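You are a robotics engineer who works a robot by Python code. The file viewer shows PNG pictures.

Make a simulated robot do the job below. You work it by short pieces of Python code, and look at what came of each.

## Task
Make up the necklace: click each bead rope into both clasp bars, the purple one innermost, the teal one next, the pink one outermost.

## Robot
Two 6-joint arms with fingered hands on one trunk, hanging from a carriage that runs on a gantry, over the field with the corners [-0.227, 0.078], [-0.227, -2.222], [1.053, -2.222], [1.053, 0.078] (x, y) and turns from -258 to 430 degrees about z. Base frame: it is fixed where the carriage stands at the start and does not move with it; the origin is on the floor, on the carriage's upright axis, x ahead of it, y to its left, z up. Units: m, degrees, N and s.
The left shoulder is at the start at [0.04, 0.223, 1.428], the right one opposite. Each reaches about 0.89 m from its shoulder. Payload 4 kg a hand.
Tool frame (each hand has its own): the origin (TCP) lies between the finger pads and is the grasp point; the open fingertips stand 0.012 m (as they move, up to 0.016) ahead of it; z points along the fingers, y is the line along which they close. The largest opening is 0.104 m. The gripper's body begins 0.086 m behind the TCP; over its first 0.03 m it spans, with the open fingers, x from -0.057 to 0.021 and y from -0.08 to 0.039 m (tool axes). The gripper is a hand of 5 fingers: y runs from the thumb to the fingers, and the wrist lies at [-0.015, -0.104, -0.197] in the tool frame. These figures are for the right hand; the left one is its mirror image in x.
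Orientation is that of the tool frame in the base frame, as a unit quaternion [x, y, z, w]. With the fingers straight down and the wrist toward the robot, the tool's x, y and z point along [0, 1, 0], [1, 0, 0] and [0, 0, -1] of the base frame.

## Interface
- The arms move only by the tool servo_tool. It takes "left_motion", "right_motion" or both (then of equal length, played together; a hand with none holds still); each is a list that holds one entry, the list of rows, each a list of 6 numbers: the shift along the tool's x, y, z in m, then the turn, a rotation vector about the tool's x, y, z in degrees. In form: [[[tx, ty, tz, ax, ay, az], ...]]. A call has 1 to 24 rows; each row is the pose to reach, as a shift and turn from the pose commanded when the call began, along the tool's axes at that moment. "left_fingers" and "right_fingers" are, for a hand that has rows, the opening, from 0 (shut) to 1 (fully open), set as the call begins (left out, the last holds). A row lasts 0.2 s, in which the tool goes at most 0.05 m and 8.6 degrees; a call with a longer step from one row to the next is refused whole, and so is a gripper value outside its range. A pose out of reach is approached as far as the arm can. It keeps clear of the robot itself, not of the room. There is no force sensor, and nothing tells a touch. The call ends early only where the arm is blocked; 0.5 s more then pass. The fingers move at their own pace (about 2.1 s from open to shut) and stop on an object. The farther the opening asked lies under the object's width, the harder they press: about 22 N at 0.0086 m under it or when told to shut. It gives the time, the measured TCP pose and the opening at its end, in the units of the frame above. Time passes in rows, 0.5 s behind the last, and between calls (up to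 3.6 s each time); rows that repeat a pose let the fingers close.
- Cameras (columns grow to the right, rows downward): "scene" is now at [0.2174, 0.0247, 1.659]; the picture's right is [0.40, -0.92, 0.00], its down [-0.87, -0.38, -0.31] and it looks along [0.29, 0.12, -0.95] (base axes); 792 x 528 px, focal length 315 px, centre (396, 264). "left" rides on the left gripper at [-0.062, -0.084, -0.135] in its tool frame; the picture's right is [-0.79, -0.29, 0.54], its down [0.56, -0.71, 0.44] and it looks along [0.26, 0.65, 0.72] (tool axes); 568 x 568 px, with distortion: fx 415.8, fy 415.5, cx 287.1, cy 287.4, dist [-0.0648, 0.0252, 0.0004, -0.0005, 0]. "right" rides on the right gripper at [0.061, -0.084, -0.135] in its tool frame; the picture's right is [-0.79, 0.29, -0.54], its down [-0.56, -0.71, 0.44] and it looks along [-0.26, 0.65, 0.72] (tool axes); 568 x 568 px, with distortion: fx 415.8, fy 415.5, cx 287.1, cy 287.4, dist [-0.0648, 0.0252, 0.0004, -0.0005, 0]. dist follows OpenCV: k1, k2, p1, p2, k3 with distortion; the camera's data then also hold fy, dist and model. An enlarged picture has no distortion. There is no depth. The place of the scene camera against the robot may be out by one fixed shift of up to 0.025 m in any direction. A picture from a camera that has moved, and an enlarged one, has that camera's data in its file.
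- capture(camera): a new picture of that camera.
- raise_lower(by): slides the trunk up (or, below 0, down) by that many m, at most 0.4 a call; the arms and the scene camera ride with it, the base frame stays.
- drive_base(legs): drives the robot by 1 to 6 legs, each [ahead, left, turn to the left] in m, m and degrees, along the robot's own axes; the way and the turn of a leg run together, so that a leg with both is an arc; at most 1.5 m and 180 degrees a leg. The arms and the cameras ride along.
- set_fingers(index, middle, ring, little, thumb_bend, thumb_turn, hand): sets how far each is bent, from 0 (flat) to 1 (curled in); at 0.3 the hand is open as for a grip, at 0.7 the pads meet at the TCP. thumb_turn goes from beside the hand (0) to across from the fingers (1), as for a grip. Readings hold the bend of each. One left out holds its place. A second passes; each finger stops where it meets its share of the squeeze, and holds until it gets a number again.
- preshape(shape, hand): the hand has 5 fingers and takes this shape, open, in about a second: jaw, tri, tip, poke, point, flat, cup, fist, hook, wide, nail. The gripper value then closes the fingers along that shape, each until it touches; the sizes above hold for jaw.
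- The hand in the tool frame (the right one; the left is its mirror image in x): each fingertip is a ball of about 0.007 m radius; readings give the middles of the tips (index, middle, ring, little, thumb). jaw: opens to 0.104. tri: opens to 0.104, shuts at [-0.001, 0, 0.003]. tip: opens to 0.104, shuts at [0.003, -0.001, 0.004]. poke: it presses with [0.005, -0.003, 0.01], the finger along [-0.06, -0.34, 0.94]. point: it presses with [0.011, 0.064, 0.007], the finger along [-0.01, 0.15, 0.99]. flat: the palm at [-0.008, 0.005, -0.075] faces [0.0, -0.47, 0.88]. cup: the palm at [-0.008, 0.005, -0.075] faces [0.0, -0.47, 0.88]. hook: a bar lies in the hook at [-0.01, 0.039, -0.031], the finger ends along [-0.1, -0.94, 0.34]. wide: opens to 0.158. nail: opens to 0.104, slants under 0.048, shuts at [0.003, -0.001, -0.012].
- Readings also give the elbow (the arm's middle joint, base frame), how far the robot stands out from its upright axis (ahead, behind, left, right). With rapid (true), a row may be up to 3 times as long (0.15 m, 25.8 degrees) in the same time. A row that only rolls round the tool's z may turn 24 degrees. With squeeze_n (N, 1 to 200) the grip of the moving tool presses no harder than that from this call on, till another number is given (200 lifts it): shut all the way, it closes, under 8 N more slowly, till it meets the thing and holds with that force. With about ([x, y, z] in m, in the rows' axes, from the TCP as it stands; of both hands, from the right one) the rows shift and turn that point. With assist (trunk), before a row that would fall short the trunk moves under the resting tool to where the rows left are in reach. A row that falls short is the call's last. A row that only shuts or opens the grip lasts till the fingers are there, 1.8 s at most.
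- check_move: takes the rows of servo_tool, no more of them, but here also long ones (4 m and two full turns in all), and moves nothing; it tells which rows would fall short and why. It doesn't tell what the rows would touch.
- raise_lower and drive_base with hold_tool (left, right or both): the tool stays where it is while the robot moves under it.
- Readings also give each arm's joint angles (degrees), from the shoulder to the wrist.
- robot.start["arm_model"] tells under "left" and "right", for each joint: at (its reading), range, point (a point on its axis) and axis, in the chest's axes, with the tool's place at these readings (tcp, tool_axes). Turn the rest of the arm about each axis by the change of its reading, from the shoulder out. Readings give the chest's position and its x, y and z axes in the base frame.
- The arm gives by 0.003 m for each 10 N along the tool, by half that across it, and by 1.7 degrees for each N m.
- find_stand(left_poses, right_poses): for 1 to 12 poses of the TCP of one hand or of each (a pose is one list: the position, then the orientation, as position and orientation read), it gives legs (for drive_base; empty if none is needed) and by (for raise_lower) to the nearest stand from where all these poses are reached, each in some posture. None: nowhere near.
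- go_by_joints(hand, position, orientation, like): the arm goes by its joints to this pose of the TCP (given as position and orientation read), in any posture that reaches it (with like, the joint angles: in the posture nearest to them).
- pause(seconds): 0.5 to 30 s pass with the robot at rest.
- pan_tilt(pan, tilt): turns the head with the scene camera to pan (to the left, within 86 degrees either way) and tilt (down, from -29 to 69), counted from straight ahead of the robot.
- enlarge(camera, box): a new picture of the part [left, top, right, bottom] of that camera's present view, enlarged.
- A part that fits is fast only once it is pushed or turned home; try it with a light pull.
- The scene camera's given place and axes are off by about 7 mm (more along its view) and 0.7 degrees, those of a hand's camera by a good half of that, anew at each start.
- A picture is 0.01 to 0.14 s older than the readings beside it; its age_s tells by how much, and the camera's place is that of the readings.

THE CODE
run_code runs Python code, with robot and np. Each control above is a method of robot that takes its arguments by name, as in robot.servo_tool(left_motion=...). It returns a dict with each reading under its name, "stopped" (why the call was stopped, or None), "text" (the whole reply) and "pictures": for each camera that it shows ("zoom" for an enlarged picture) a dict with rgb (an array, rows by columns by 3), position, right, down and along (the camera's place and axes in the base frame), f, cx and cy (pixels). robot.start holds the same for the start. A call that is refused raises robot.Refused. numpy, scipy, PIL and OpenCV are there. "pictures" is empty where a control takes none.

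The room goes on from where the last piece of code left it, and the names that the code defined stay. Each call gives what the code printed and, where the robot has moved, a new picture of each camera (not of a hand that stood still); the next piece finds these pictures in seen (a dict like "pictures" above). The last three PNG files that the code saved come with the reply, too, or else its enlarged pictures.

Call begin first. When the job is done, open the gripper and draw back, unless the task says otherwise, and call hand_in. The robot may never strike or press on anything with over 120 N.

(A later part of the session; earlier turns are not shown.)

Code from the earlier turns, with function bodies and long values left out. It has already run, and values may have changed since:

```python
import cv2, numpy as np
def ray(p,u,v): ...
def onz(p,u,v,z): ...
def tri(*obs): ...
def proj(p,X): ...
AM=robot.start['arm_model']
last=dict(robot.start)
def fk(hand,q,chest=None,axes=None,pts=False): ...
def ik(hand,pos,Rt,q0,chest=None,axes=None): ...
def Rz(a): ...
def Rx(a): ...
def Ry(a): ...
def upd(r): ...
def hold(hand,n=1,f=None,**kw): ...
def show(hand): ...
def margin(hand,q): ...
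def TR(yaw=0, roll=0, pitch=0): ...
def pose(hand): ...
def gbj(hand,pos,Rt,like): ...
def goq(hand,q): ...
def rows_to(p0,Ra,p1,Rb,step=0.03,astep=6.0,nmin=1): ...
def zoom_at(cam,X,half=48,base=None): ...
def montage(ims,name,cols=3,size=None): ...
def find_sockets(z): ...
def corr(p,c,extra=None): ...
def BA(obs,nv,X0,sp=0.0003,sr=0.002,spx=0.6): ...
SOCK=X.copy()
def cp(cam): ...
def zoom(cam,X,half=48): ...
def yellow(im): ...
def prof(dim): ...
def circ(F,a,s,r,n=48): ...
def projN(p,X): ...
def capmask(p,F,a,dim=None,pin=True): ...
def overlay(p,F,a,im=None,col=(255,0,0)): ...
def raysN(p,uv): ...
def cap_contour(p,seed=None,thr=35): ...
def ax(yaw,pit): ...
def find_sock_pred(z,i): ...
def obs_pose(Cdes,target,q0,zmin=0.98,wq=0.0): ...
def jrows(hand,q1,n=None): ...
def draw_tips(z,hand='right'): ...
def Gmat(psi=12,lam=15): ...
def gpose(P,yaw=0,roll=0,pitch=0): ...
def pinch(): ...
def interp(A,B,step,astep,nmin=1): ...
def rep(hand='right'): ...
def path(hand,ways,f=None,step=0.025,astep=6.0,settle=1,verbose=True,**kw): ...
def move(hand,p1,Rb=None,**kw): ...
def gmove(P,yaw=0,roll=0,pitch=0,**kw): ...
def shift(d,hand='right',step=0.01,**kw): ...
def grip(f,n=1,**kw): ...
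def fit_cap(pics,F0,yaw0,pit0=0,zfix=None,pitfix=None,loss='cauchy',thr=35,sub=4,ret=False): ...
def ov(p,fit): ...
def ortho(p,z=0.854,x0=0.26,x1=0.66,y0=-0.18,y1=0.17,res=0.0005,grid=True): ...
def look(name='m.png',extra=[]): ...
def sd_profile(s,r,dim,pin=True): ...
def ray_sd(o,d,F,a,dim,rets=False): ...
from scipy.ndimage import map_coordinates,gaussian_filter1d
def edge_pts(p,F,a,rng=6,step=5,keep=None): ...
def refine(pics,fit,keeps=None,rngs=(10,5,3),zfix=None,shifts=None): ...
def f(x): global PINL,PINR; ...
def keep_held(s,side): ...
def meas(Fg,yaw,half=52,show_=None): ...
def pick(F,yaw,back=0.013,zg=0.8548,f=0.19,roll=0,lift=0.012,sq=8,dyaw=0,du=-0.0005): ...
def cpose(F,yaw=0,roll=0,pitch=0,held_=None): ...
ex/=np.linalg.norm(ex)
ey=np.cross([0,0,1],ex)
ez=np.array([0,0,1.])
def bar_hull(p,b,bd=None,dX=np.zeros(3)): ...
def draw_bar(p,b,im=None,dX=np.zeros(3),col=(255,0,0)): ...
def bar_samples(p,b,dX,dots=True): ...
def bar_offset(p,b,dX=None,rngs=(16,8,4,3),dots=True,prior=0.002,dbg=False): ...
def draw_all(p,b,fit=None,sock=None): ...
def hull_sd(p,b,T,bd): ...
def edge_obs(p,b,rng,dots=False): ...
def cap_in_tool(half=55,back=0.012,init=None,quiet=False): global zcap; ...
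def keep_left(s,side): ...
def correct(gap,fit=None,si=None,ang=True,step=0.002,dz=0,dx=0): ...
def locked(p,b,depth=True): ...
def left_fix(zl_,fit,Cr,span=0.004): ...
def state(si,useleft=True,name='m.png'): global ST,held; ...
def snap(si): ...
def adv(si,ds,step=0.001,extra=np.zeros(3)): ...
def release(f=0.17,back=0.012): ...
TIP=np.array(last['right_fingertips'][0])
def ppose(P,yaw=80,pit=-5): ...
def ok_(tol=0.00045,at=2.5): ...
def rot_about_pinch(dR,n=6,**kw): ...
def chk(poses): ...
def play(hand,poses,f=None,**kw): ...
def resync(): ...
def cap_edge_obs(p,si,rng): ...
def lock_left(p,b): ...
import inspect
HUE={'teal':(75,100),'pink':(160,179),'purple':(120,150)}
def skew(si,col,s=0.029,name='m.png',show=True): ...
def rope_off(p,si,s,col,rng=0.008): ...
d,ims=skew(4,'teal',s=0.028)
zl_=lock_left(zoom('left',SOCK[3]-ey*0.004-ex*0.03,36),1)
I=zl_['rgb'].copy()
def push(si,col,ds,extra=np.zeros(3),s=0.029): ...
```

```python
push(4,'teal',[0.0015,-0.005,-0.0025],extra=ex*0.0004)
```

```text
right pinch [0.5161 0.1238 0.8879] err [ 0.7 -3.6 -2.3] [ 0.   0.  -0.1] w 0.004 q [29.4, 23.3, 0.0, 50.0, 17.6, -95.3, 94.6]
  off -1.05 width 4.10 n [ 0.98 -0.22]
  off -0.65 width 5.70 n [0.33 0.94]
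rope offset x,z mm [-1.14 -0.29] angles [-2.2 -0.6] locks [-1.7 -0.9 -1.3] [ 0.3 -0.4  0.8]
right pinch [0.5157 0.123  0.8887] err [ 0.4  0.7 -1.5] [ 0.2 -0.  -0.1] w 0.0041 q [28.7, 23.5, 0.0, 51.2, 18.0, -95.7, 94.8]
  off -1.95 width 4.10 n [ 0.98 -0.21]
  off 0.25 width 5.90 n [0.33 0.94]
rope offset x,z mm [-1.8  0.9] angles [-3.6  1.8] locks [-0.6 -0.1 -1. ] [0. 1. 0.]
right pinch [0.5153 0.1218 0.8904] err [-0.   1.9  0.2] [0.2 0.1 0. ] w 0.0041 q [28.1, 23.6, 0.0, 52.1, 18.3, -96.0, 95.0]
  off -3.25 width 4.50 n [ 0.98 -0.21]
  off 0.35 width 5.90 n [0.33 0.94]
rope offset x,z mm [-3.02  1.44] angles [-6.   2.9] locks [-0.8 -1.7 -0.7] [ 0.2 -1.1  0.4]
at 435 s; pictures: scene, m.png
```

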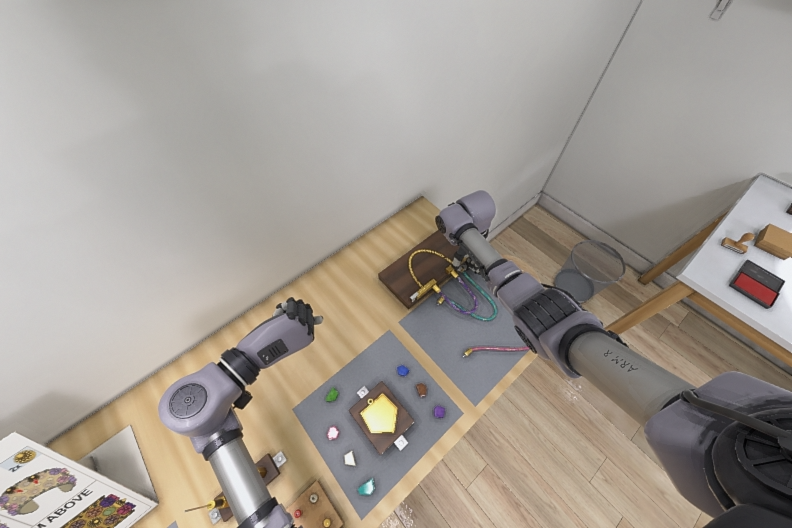

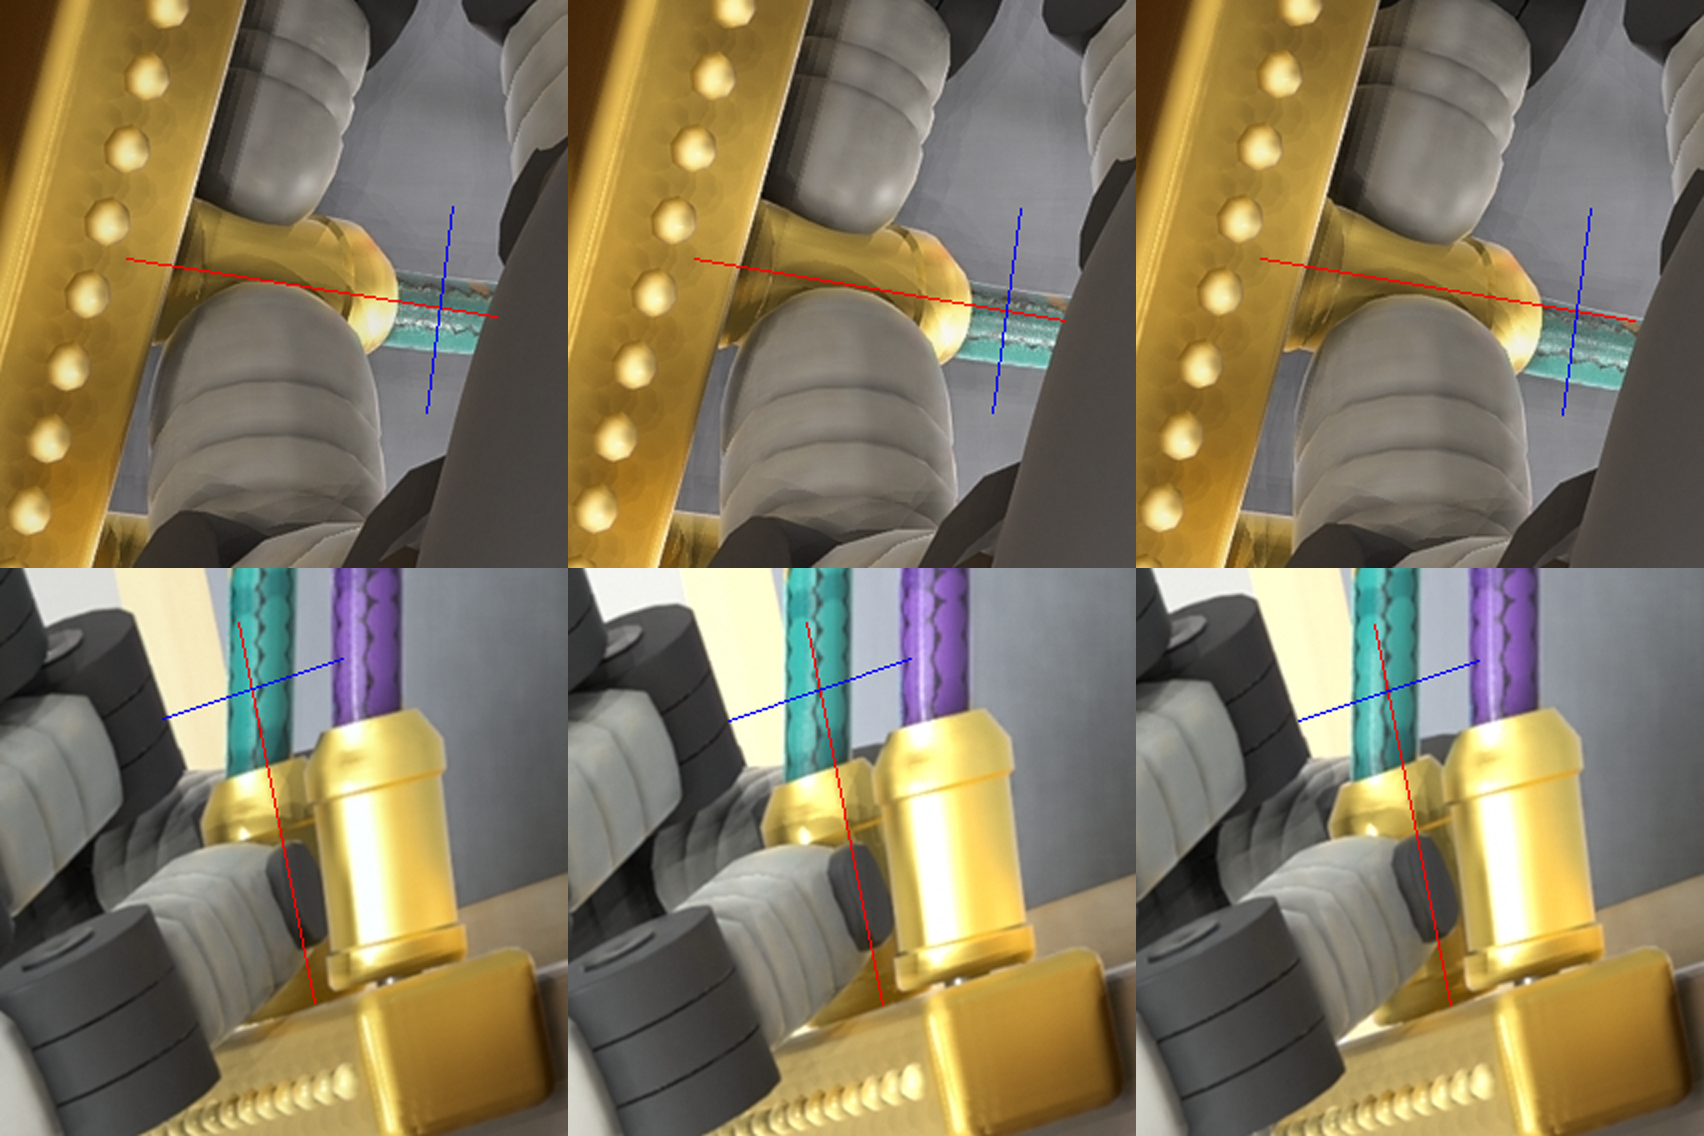

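```python
shift(ey*0.002+ex*0.0007-ez*0.0008,step=0.0012,verbose=False)
release()
SEATED=[2,3]
def gaps(ks,half=16):
    return [zoom('left',SOCK[k]-ey*0.007,half)['rgb'] for k in ks]
A=gaps([4,3,2]);upd(robot.pause(seconds=15));B=gaps([4,3,2]);montage(A+B,'m.png',3)
```

```text
right pinch [0.516  0.1225 0.8902] err [-0.  -0.8  0.8] [ 0.3  0.1 -0.2] w 0.0192 q [28.9, 23.5, 0.0, 50.8, 18.0, -95.5, 94.7]
  tips [[7.1, 15.4, -12.6], [0.1, -19.2, -13.2]]
right pinch [0.5343 0.0933 0.954 ] err [1.1 0.3 0.1] [ 0.1  0.1 -0.1] w 0.0181 q [20.0, 31.3, 0.0, 72.7, 27.9, -108.4, 100.2]
at 458 s; pictures: scene, right, m.png
```

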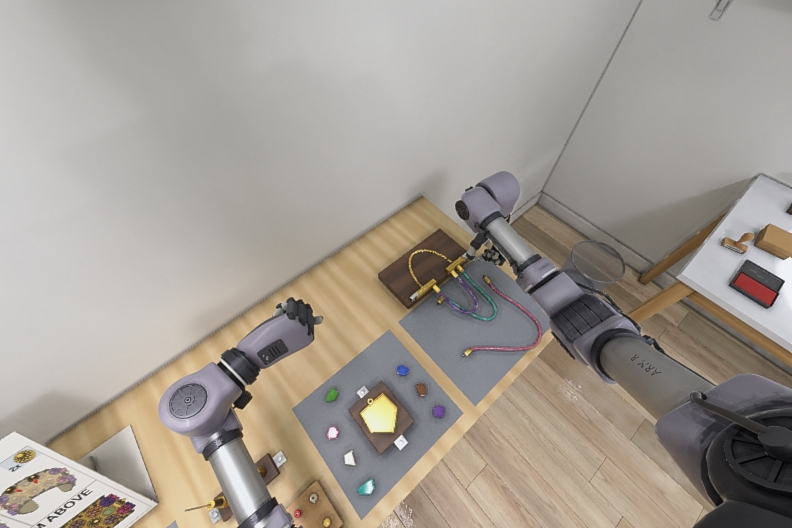

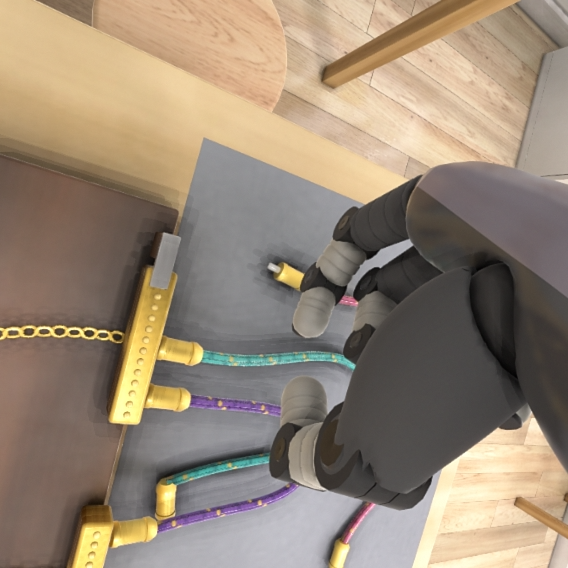

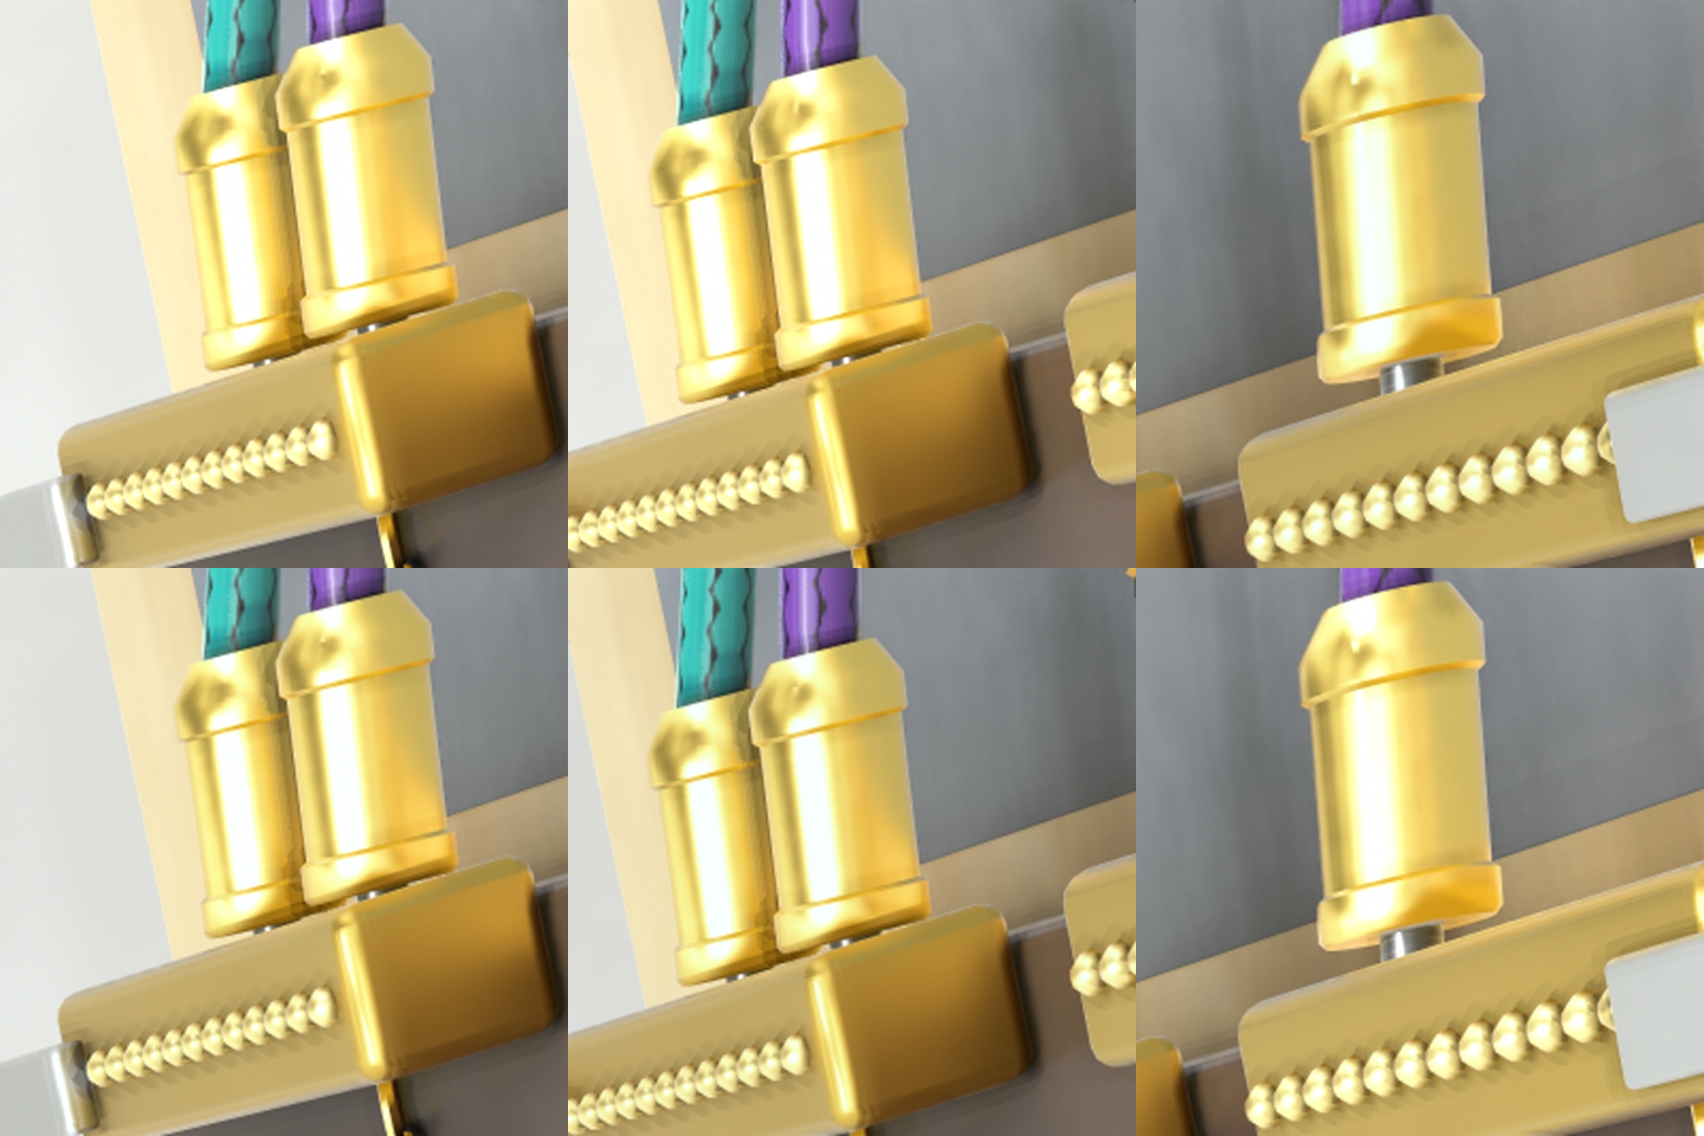

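```python
SEATED=[3,4]
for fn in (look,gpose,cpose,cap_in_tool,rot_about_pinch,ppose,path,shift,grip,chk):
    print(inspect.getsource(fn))
gmove((0.62,-0.03,0.98),50)
look(extra=[cp('right')])
```

```text
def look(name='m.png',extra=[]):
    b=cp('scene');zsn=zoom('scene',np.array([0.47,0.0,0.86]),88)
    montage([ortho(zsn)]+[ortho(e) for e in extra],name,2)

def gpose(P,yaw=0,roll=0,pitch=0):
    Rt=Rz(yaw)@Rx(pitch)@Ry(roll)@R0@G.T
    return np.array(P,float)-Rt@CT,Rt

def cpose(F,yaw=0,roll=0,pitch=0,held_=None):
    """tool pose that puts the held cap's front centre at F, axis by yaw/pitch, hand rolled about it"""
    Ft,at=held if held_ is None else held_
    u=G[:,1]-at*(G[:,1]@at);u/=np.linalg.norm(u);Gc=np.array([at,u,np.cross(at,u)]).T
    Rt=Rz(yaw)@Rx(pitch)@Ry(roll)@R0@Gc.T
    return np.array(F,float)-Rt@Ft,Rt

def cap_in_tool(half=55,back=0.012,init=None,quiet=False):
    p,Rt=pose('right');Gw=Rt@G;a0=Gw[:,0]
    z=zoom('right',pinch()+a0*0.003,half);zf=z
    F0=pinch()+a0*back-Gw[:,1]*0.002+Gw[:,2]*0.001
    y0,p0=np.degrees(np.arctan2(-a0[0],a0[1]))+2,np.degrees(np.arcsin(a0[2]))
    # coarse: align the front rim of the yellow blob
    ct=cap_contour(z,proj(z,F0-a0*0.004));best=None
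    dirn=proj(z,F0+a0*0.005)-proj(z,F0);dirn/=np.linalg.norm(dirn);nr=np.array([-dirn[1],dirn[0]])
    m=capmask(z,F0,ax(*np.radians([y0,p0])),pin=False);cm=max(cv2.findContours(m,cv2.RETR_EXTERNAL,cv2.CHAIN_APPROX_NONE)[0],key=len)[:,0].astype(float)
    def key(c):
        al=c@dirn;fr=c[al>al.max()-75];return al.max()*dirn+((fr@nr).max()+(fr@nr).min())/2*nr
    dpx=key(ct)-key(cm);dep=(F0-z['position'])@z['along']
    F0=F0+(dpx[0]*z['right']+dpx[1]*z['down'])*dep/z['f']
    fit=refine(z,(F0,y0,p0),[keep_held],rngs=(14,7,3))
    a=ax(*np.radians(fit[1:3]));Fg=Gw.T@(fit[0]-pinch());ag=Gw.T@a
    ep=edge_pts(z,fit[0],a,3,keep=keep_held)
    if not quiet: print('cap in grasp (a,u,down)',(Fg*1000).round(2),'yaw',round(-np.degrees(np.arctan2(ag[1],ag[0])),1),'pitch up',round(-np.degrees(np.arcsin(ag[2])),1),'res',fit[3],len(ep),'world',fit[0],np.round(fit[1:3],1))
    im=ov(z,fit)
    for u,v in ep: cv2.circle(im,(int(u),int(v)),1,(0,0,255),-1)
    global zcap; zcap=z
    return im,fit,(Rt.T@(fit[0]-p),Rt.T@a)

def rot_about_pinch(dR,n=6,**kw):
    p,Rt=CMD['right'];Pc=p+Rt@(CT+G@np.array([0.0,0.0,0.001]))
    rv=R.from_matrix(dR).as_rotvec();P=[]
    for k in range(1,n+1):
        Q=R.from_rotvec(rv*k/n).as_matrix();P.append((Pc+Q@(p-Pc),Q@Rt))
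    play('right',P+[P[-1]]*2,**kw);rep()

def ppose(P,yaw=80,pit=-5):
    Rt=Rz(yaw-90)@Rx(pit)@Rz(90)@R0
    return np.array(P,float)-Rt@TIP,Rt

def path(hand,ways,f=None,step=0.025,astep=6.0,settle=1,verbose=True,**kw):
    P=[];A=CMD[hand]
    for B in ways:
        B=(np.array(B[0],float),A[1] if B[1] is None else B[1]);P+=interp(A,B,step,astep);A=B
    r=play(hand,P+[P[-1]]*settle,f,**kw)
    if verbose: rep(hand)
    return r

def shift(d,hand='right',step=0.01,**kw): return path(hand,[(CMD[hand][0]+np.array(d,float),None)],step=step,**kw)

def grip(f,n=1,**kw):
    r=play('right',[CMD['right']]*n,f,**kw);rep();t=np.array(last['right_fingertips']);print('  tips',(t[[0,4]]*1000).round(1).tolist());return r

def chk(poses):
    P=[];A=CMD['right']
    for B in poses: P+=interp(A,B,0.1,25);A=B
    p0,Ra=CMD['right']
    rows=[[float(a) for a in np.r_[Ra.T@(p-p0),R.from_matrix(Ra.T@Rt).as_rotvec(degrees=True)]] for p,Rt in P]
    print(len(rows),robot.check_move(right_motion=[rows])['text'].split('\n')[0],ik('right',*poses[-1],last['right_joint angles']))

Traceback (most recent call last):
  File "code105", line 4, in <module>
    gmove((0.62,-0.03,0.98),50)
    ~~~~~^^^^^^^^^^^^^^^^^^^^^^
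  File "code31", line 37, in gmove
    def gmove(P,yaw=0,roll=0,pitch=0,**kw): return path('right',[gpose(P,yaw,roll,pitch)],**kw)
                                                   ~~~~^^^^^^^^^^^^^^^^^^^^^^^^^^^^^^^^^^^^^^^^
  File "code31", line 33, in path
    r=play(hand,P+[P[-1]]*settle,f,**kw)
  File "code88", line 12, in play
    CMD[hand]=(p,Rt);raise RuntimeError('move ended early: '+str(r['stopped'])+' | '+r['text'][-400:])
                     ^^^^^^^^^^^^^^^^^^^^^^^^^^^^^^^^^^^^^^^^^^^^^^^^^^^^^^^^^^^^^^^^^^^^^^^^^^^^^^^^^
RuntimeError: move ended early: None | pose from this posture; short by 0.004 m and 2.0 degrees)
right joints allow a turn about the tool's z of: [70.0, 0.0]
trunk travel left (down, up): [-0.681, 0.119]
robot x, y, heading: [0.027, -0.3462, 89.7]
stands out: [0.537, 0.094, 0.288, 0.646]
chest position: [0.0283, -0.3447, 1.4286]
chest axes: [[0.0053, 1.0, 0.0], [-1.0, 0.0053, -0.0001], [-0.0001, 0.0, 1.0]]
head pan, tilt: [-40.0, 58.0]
at 461 s; pictures: scene, right
```

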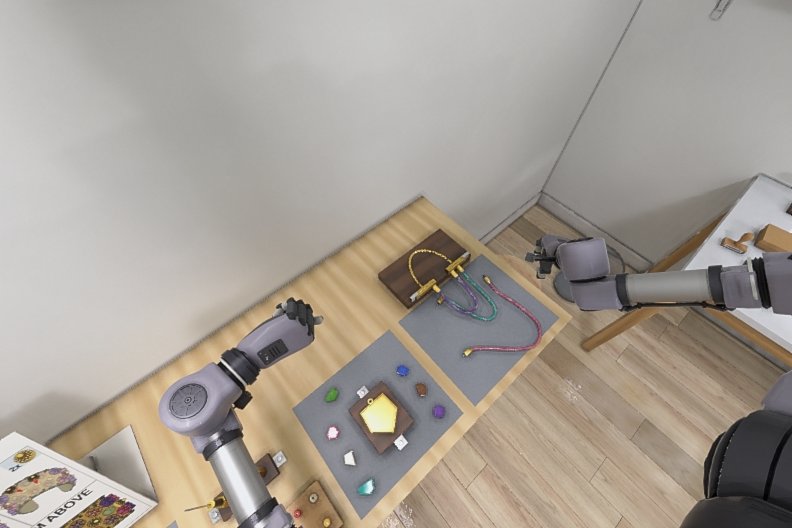

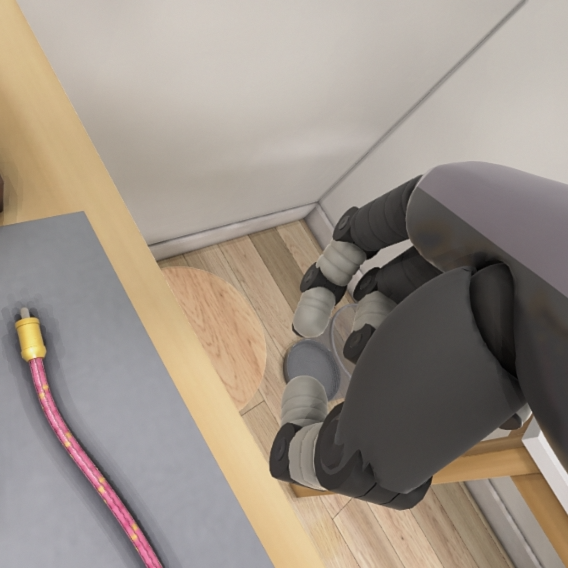

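```python
print(last['right_joint angles'],pinch())
look()
```

```text
[-51.0, 77.7, 0.0, 108.6, 10.9, -51.8, 115.1] [ 0.6187 -0.0257  0.9791]
at 461 s; pictures: m.png
```

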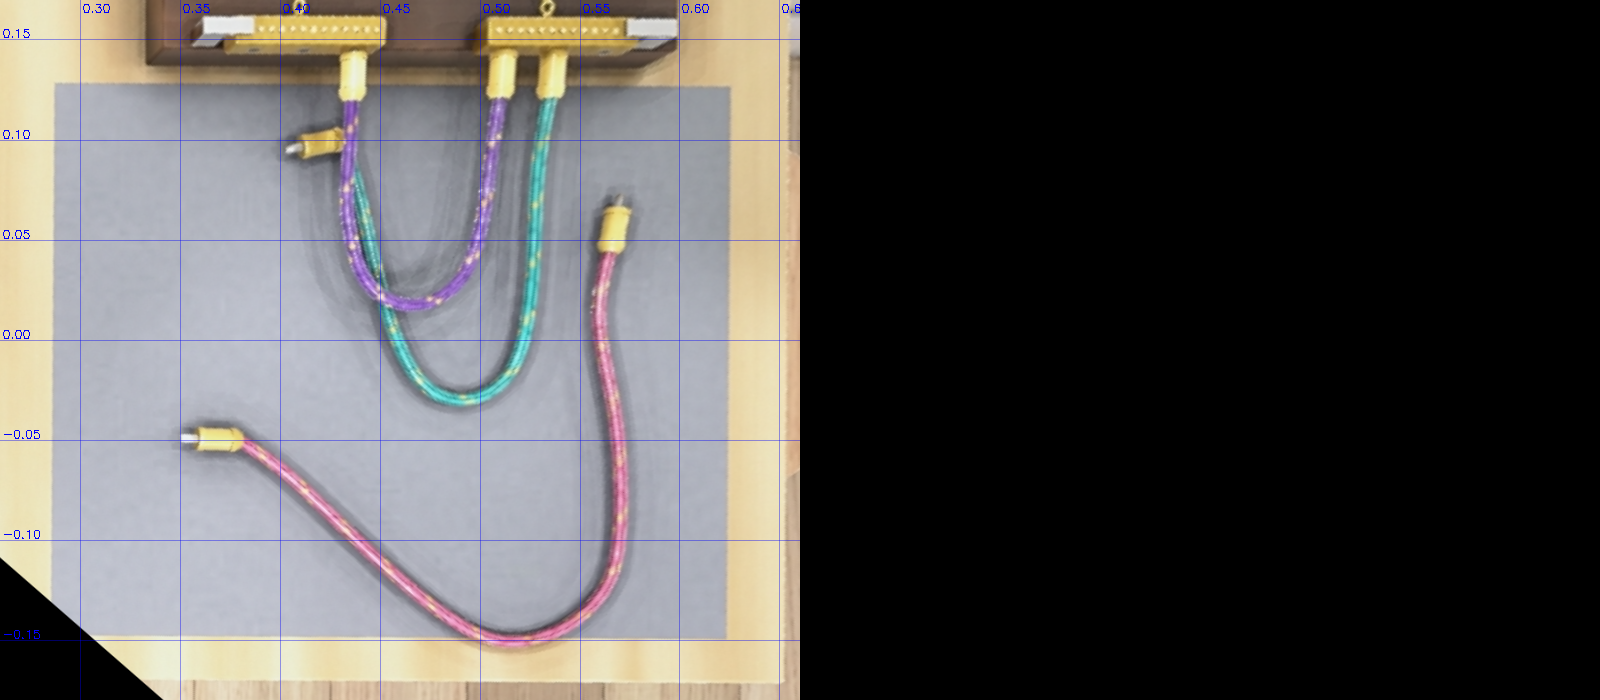

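```python
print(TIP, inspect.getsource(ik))
for yaw in (80,60,40):
    for P in [(0.482,-0.013,0.8585),(0.37,-0.02,0.8585)]:
        print(yaw,P,ik('right',*ppose(P,yaw),last['right_joint angles']))
p,Rt=ppose((0,0,0),80);print(p,Rt)
print([ (j['range']) for j in robot.start['arm_model']['right']['joints']] if 'joints' in robot.start['arm_model']['right'] else robot.start['arm_model']['right'].keys())
```

```text
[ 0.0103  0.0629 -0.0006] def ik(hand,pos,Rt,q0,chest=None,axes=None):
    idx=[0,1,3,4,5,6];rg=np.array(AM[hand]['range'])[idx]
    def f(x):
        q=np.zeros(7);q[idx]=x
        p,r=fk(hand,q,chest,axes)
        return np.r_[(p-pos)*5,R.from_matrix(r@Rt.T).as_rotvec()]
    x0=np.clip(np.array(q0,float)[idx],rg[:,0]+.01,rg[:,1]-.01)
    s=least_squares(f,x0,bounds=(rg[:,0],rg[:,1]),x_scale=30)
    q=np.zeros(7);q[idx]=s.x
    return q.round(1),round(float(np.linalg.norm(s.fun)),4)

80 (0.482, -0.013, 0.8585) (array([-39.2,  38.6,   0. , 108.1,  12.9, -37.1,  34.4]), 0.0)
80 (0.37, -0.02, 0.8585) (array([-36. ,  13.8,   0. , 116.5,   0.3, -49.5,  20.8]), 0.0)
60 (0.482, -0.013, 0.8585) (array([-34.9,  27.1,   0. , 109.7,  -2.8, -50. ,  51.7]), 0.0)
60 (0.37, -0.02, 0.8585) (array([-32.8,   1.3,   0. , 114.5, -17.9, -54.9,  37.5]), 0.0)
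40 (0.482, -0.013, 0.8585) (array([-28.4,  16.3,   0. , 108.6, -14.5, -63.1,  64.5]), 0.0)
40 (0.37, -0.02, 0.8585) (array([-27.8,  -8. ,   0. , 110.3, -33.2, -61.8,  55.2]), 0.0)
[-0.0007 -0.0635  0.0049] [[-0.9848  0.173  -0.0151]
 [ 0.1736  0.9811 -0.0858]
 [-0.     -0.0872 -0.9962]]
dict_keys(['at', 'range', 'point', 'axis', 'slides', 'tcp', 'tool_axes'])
at 461 s; pictures: none, as the robot has not moved
```

```python
upd(robot.preshape(shape='point',hand='right'))
path('right',[ppose((0.53,-0.02,0.97),70),ppose((0.482,-0.013,0.885),80)],step=0.02,settle=2)
def tipw(i=0):
    p,Rt=pose('right');return p+Rt@np.array(last['right_fingertips'][i])
print([tipw(i).round(4) for i in range(5)])
look(extra=[cp('right')])
```

```text
Traceback (most recent call last):
  File "code108", line 2, in <module>
    path('right',[ppose((0.53,-0.02,0.97),70),ppose((0.482,-0.013,0.885),80)],step=0.02,settle=2)
    ~~~~^^^^^^^^^^^^^^^^^^^^^^^^^^^^^^^^^^^^^^^^^^^^^^^^^^^^^^^^^^^^^^^^^^^^^^^^^^^^^^^^^^^^^^^^^
  File "code31", line 33, in path
    r=play(hand,P+[P[-1]]*settle,f,**kw)
  File "code88", line 12, in play
    CMD[hand]=(p,Rt);raise RuntimeError('move ended early: '+str(r['stopped'])+' | '+r['text'][-400:])
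                     ^^^^^^^^^^^^^^^^^^^^^^^^^^^^^^^^^^^^^^^^^^^^^^^^^^^^^^^^^^^^^^^^^^^^^^^^^^^^^^^^^
RuntimeError: move ended early: None | t pose from this posture; short by 0.016 m and 5.0 degrees)
right joints allow a turn about the tool's z of: [70.0, 0.0]
trunk travel left (down, up): [-0.681, 0.119]
robot x, y, heading: [0.027, -0.3462, 89.7]
stands out: [0.537, 0.094, 0.288, 0.647]
chest position: [0.0283, -0.3447, 1.4286]
chest axes: [[0.0054, 1.0, 0.0], [-1.0, 0.0054, 0.0001], [0.0001, 0.0, 1.0]]
head pan, tilt: [-40.0, 58.0]
at 463 s; pictures: scene, right
```

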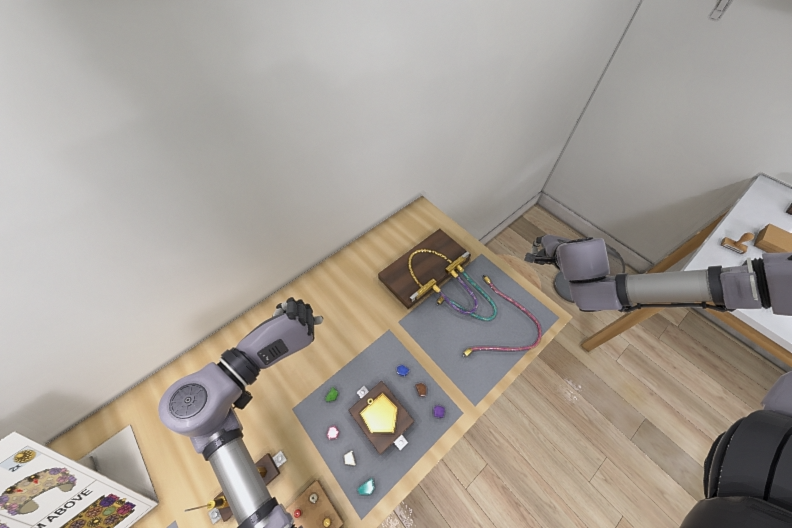

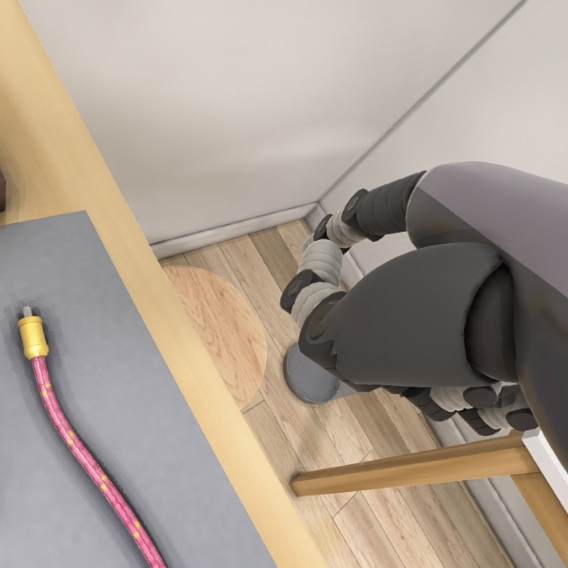

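```python
print(AM['right']['range'],last['right_joint angles'],last['text'][:900])
q0=np.array(last['right_joint angles']);q1,_=ik('right',*ppose((0.49,-0.013,0.94),80),q0);print(q1)
for t in np.linspace(0,1,6):
    p,r=fk('right',q0+(q1-q0)*t);print(p.round(3),(p+r@TIP).round(3))
```

```text
[[-66.0, 170.0], [-23.0, 147.0], [0.0, 0.0], [2.0, 144.0], [-164.0, 164.0], [-115.0, 115.0], [-172.0, 172.0]] [-50.8, 77.5, 0.0, 108.9, 10.9, -52.2, 115.0] clock: 462.6
left_position: [0.1055, 0.198, 1.1126]
left_orientation: [0.708, 0.399, 0.546, -0.202]
left_width: 0.0001
left_shape: fist
left_bend: [0.95, 1.0, 1.0, 1.0, 0.99, 0.78]
left_fingertips: [[-0.0061, -0.0143, -0.0488], [0.0093, -0.0076, -0.0582], [0.0266, -0.0101, -0.062], [0.0416, -0.0114, -0.067], [-0.0224, 0.031, -0.0303]]
left_joint angles: [16.4, -11.2, 0.0, 79.1, -112.1, 76.2, 26.9]
left_elbow: [-0.1251, -0.1808, 1.1118]
right_position: [0.619, -0.0278, 0.966]
right_orientation: [0.48, 0.877, -0.007, -0.006]
right_width: 0.0961
right_shape: point
right_bend: [0.29, 1.0, 1.0, 1.0, 0.99, 0.87]
right_fingertips: [[0.0111, 0.0633, 0.0001], [-0.0096, -0.0071, -0.0576], [-0.0261, -0.0105, -0.0626], [-0.0421, -0.0107, -0.0669], [0.0172, 0.031, -0.0274]]
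right_joint angles: [-50.8, 77.5, 0.0, 108.9, 10.9, -52.2, 115.0]
right_elbow: [0.589, -0.3449, 1.3572]
right hand out of reach,
[-63.3  75.4   0.  115.8 -12.2 -30.5  94.6]
[ 0.619 -0.028  0.968] [0.667 0.014 0.968]
[ 0.595 -0.033  0.961] [0.635 0.017 0.959]
[ 0.569 -0.04   0.955] [0.601 0.016 0.952]
[ 0.543 -0.049  0.949] [0.564 0.011 0.946]
[ 0.515 -0.061  0.945] [0.527 0.002 0.941]
[ 0.487 -0.075  0.942] [ 0.488 -0.011  0.937]
at 463 s; pictures: none, as the robot has not moved
```

```python
def jway(target,n=8,like=None):
    q0=np.array(last['right_joint angles']);q1,res=ik('right',*target,q0 if like is None else like)
    W=[fk('right',q0+(q1-q0)*t) for t in np.linspace(0,1,n+1)[1:-1]]+[target]
    print('q1',q1,res,'min z',min(w[0][2] for w in W));return W
W=jway(ppose((0.485,-0.005,0.915),60),like=[-35,27,0,110,0,-50,50])
for w in W: print((w[0]+w[1]@TIP).round(3),w[1][:,2].round(2))
path('right',W,step=0.025,settle=1)
path('right',[ppose((0.482,-0.013,0.885),70)],step=0.012,settle=2)
def tipw(i=0):
    p,Rt=pose('right');return p+Rt@np.array(last['right_fingertips'][i])
print([tipw(i).round(4) for i in range(5)])
look(extra=[cp('right')])
```

```text
q1 [-38.5  36.5   0.  119.8   0.9 -57.2  58.5] 0.0 min z 0.9198843793999727
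[0.649 0.004 0.956] [-0.03 -0.03 -1.  ]
[ 0.629 -0.003  0.945] [-0.04 -0.05 -1.  ]
[ 0.607 -0.008  0.936] [-0.05 -0.07 -1.  ]
[ 0.584 -0.012  0.928] [-0.05 -0.08 -1.  ]
[ 0.56  -0.013  0.922] [-0.05 -0.08 -1.  ]
[ 0.535 -0.012  0.917] [-0.05 -0.09 -1.  ]
[ 0.51  -0.009  0.915] [-0.05 -0.08 -1.  ]
[ 0.485 -0.005  0.915] [-0.04 -0.08 -1.  ]
right pinch [ 0.4582 -0.065   0.9326] err [-1.6 -2.8  0.3] [-0.2 -0.2  0.5] w 0.0961 q [-39.3, 36.8, 0.0, 120.3, 0.6, -56.9, 58.6]
right pinch [ 0.4664 -0.0765  0.9031] err [-0.7 -2.7  0.8] [0.1 0.  0.3] w 0.0961 q [-41.3, 38.3, 0.0, 114.5, 4.3, -45.0, 49.8]
[array([ 0.4803, -0.0151,  0.8852]), array([ 0.4779, -0.0835,  0.9487]), array([ 0.4929, -0.0918,  0.9547]), array([ 0.5076, -0.0971,  0.9582]), array([ 0.4646, -0.0411,  0.9154])]
at 466 s; pictures: scene, right, m.png
```

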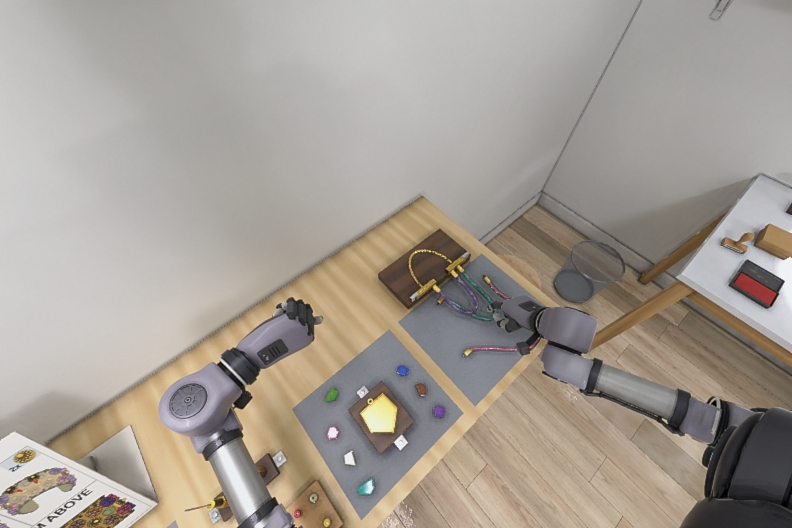

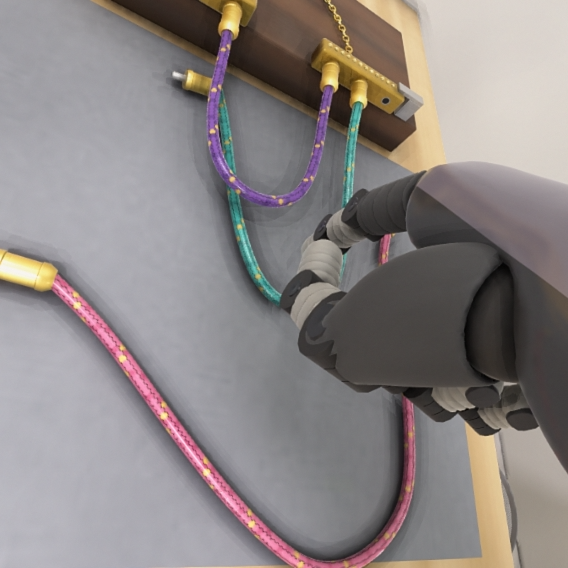

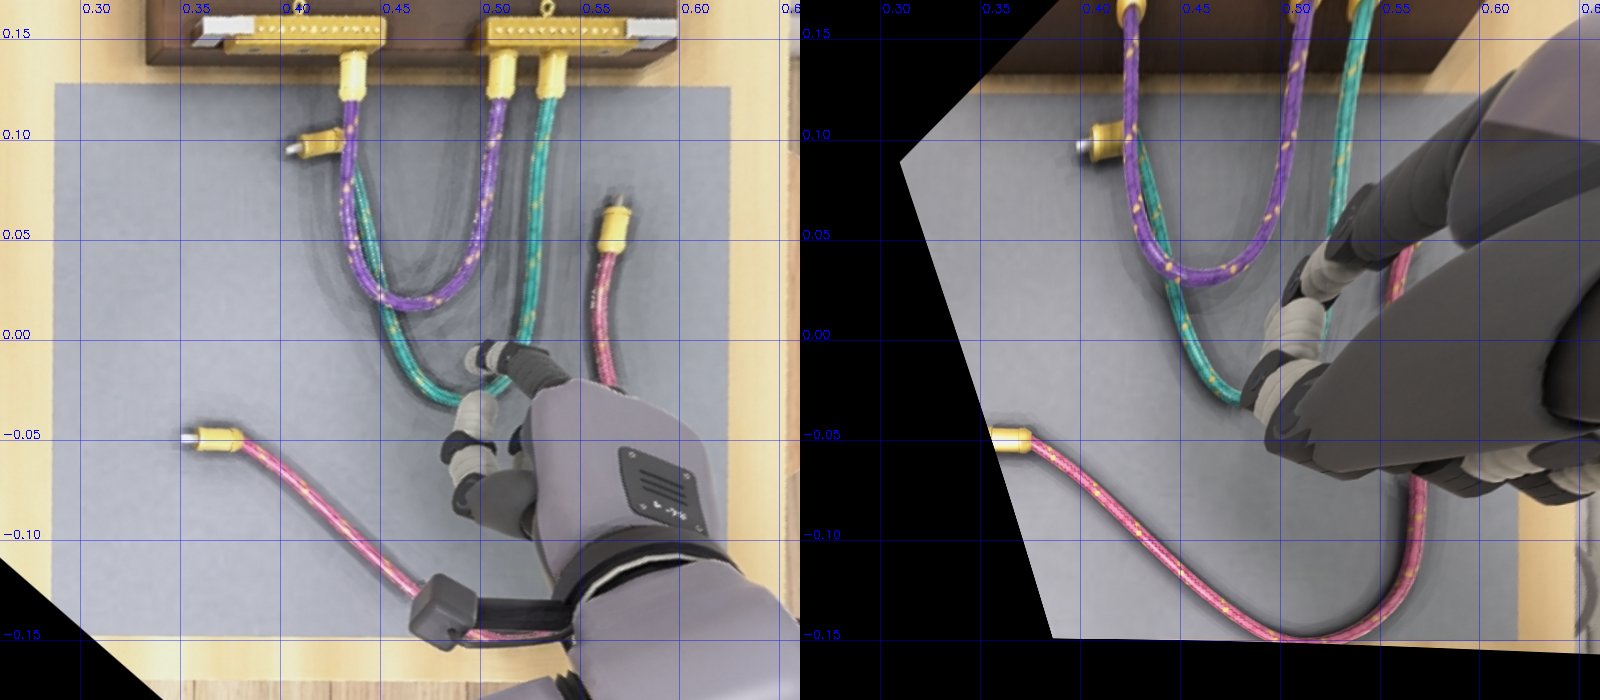

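```python
path('right',[ppose((0.479,-0.008,0.8585),70)],step=0.006,settle=2);print(tipw().round(4))
path('right',[ppose((0.44,-0.013,0.8582),70)],step=0.006,settle=1);print(tipw().round(4));a=cp('right')
path('right',[ppose((0.405,-0.008,0.8582),70)],step=0.006,settle=2);print(tipw().round(4))
look(extra=[a,cp('right')])
```

```text
right pinch [ 0.4634 -0.0702  0.8761] err [-0.7 -1.4  0.3] [0.1 0.  0.3] w 0.0961 q [-36.9, 32.4, 0.0, 109.4, 4.5, -43.9, 43.1]
[ 0.4773 -0.0088  0.8582]
right pinch [ 0.424  -0.0758  0.8771] err [-1.1 -2.   1.6] [0.2 0.  0.2] w 0.0 q [-36.3, 24.1, 0.0, 112.7, -0.2, -47.9, 38.9]
[ 0.4374 -0.0141  0.8599]
right pinch [ 0.3916 -0.0698  0.8773] err [ 1.5 -1.   1.8] [0.2 0.  0.2] w 0.096 q [-34.1, 16.1, 0.0, 114.1, -3.9, -51.1, 33.7]
[ 0.4058 -0.0087  0.8596]
at 472 s; pictures: scene, right, m.png
```

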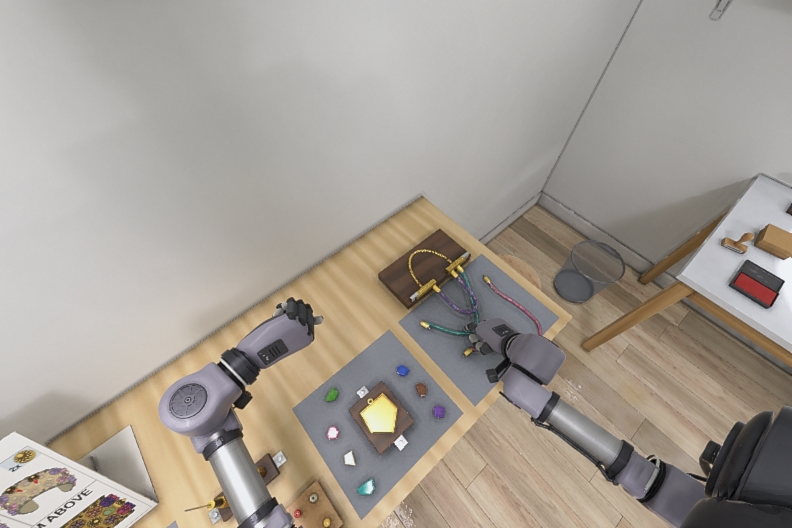

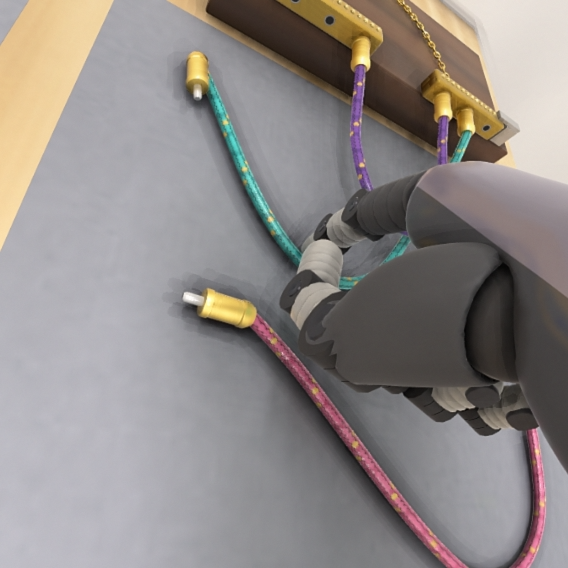

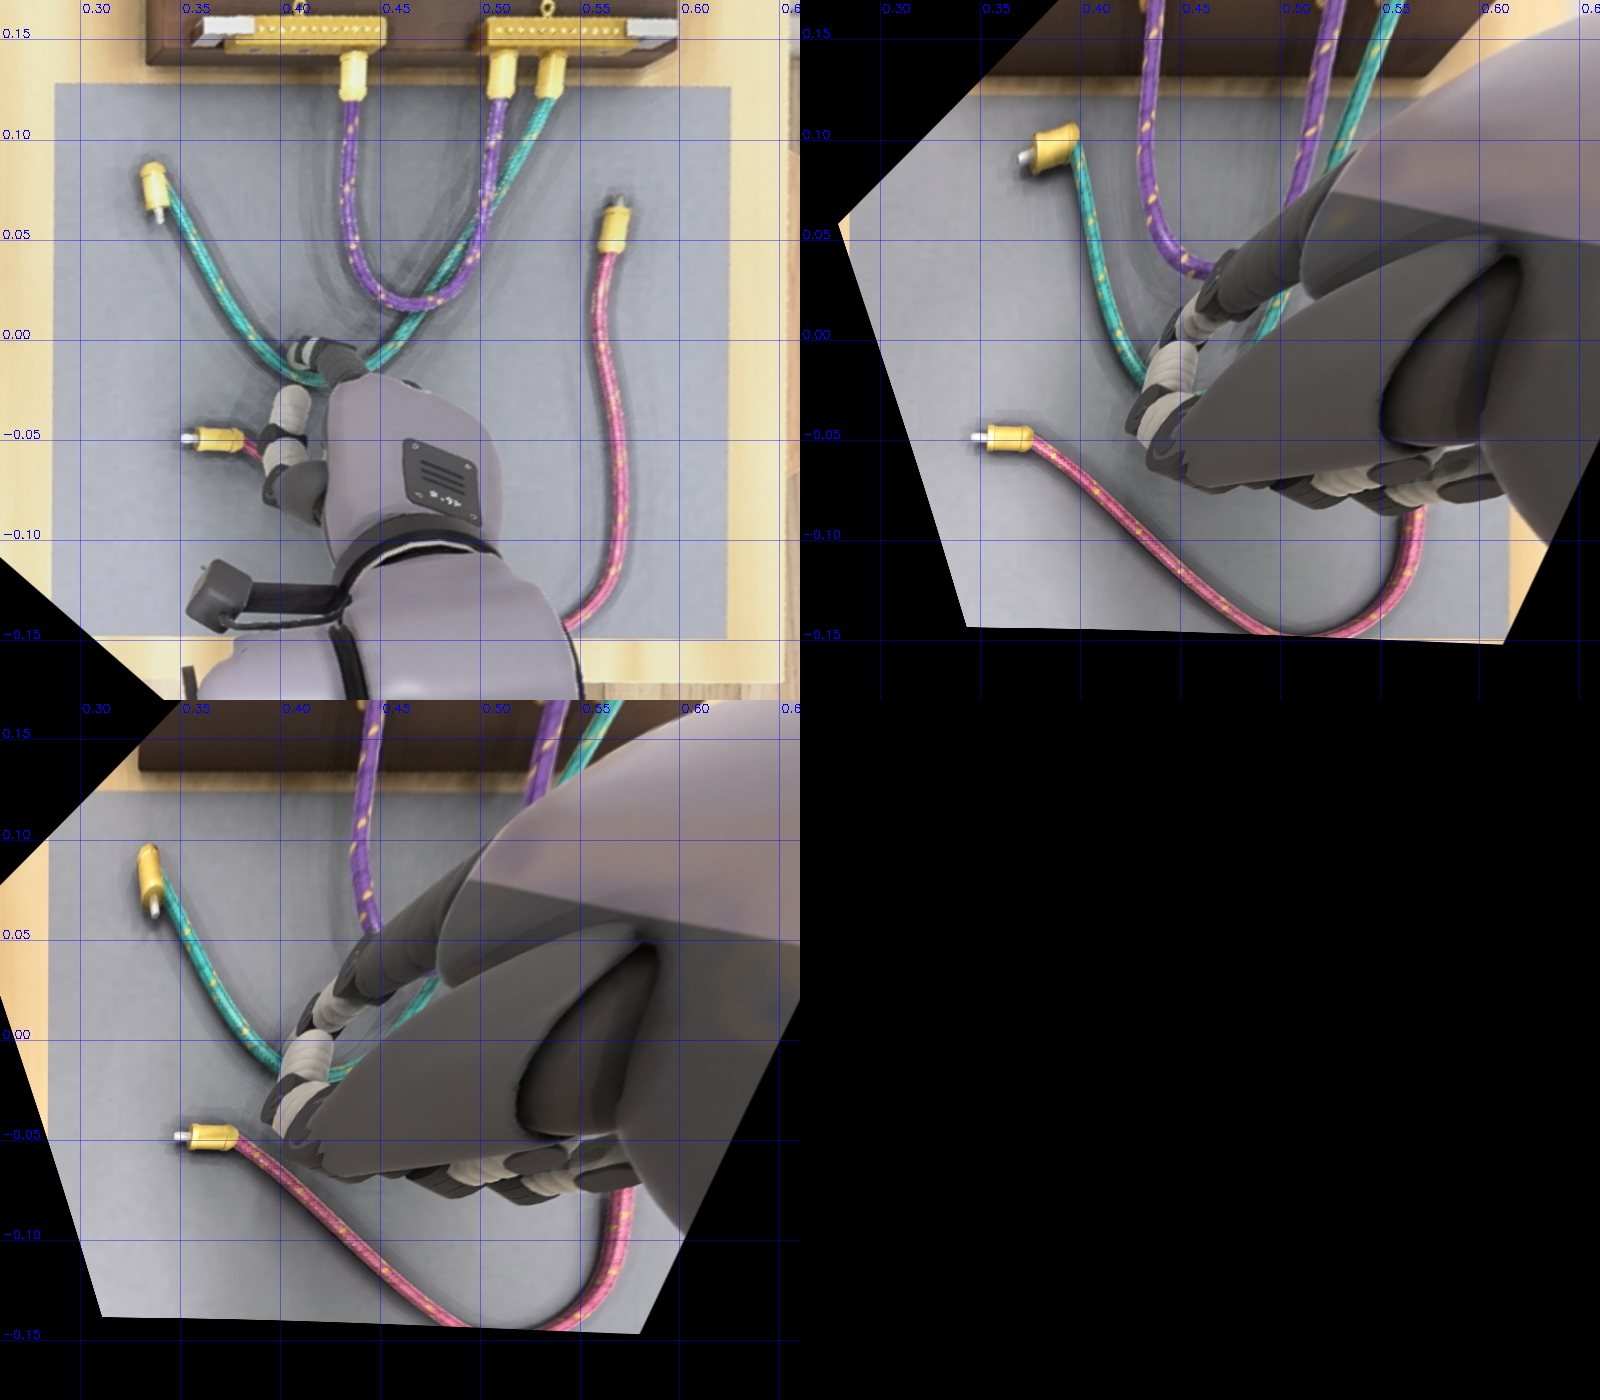

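```python
path('right',[ppose((0.408,-0.028,0.8575),70)],step=0.004,settle=1);print(tipw().round(4));a=cp('right')
path('right',[ppose((0.415,-0.043,0.8575),70)],step=0.004,settle=2);print(tipw().round(4))
look(extra=[a,cp('right')])
```

```text
right pinch [ 0.3931 -0.0895  0.8765] err [-0.  -0.7  1.7] [0.2 0.  0.2] w 0.0003 q [-37.7, 17.1, 0.0, 115.1, -4.8, -48.7, 35.8]
[ 0.4064 -0.0267  0.8594]
right pinch [ 0.3992 -0.1044  0.8761] err [-0.9 -0.6  1.3] [ 0.3 -0.   0.2] w 0.0961 q [-40.8, 19.2, 0.0, 115.6, -5.1, -46.4, 38.5]
[ 0.4127 -0.0435  0.8589]
at 476 s; pictures: scene, right, m.png
```

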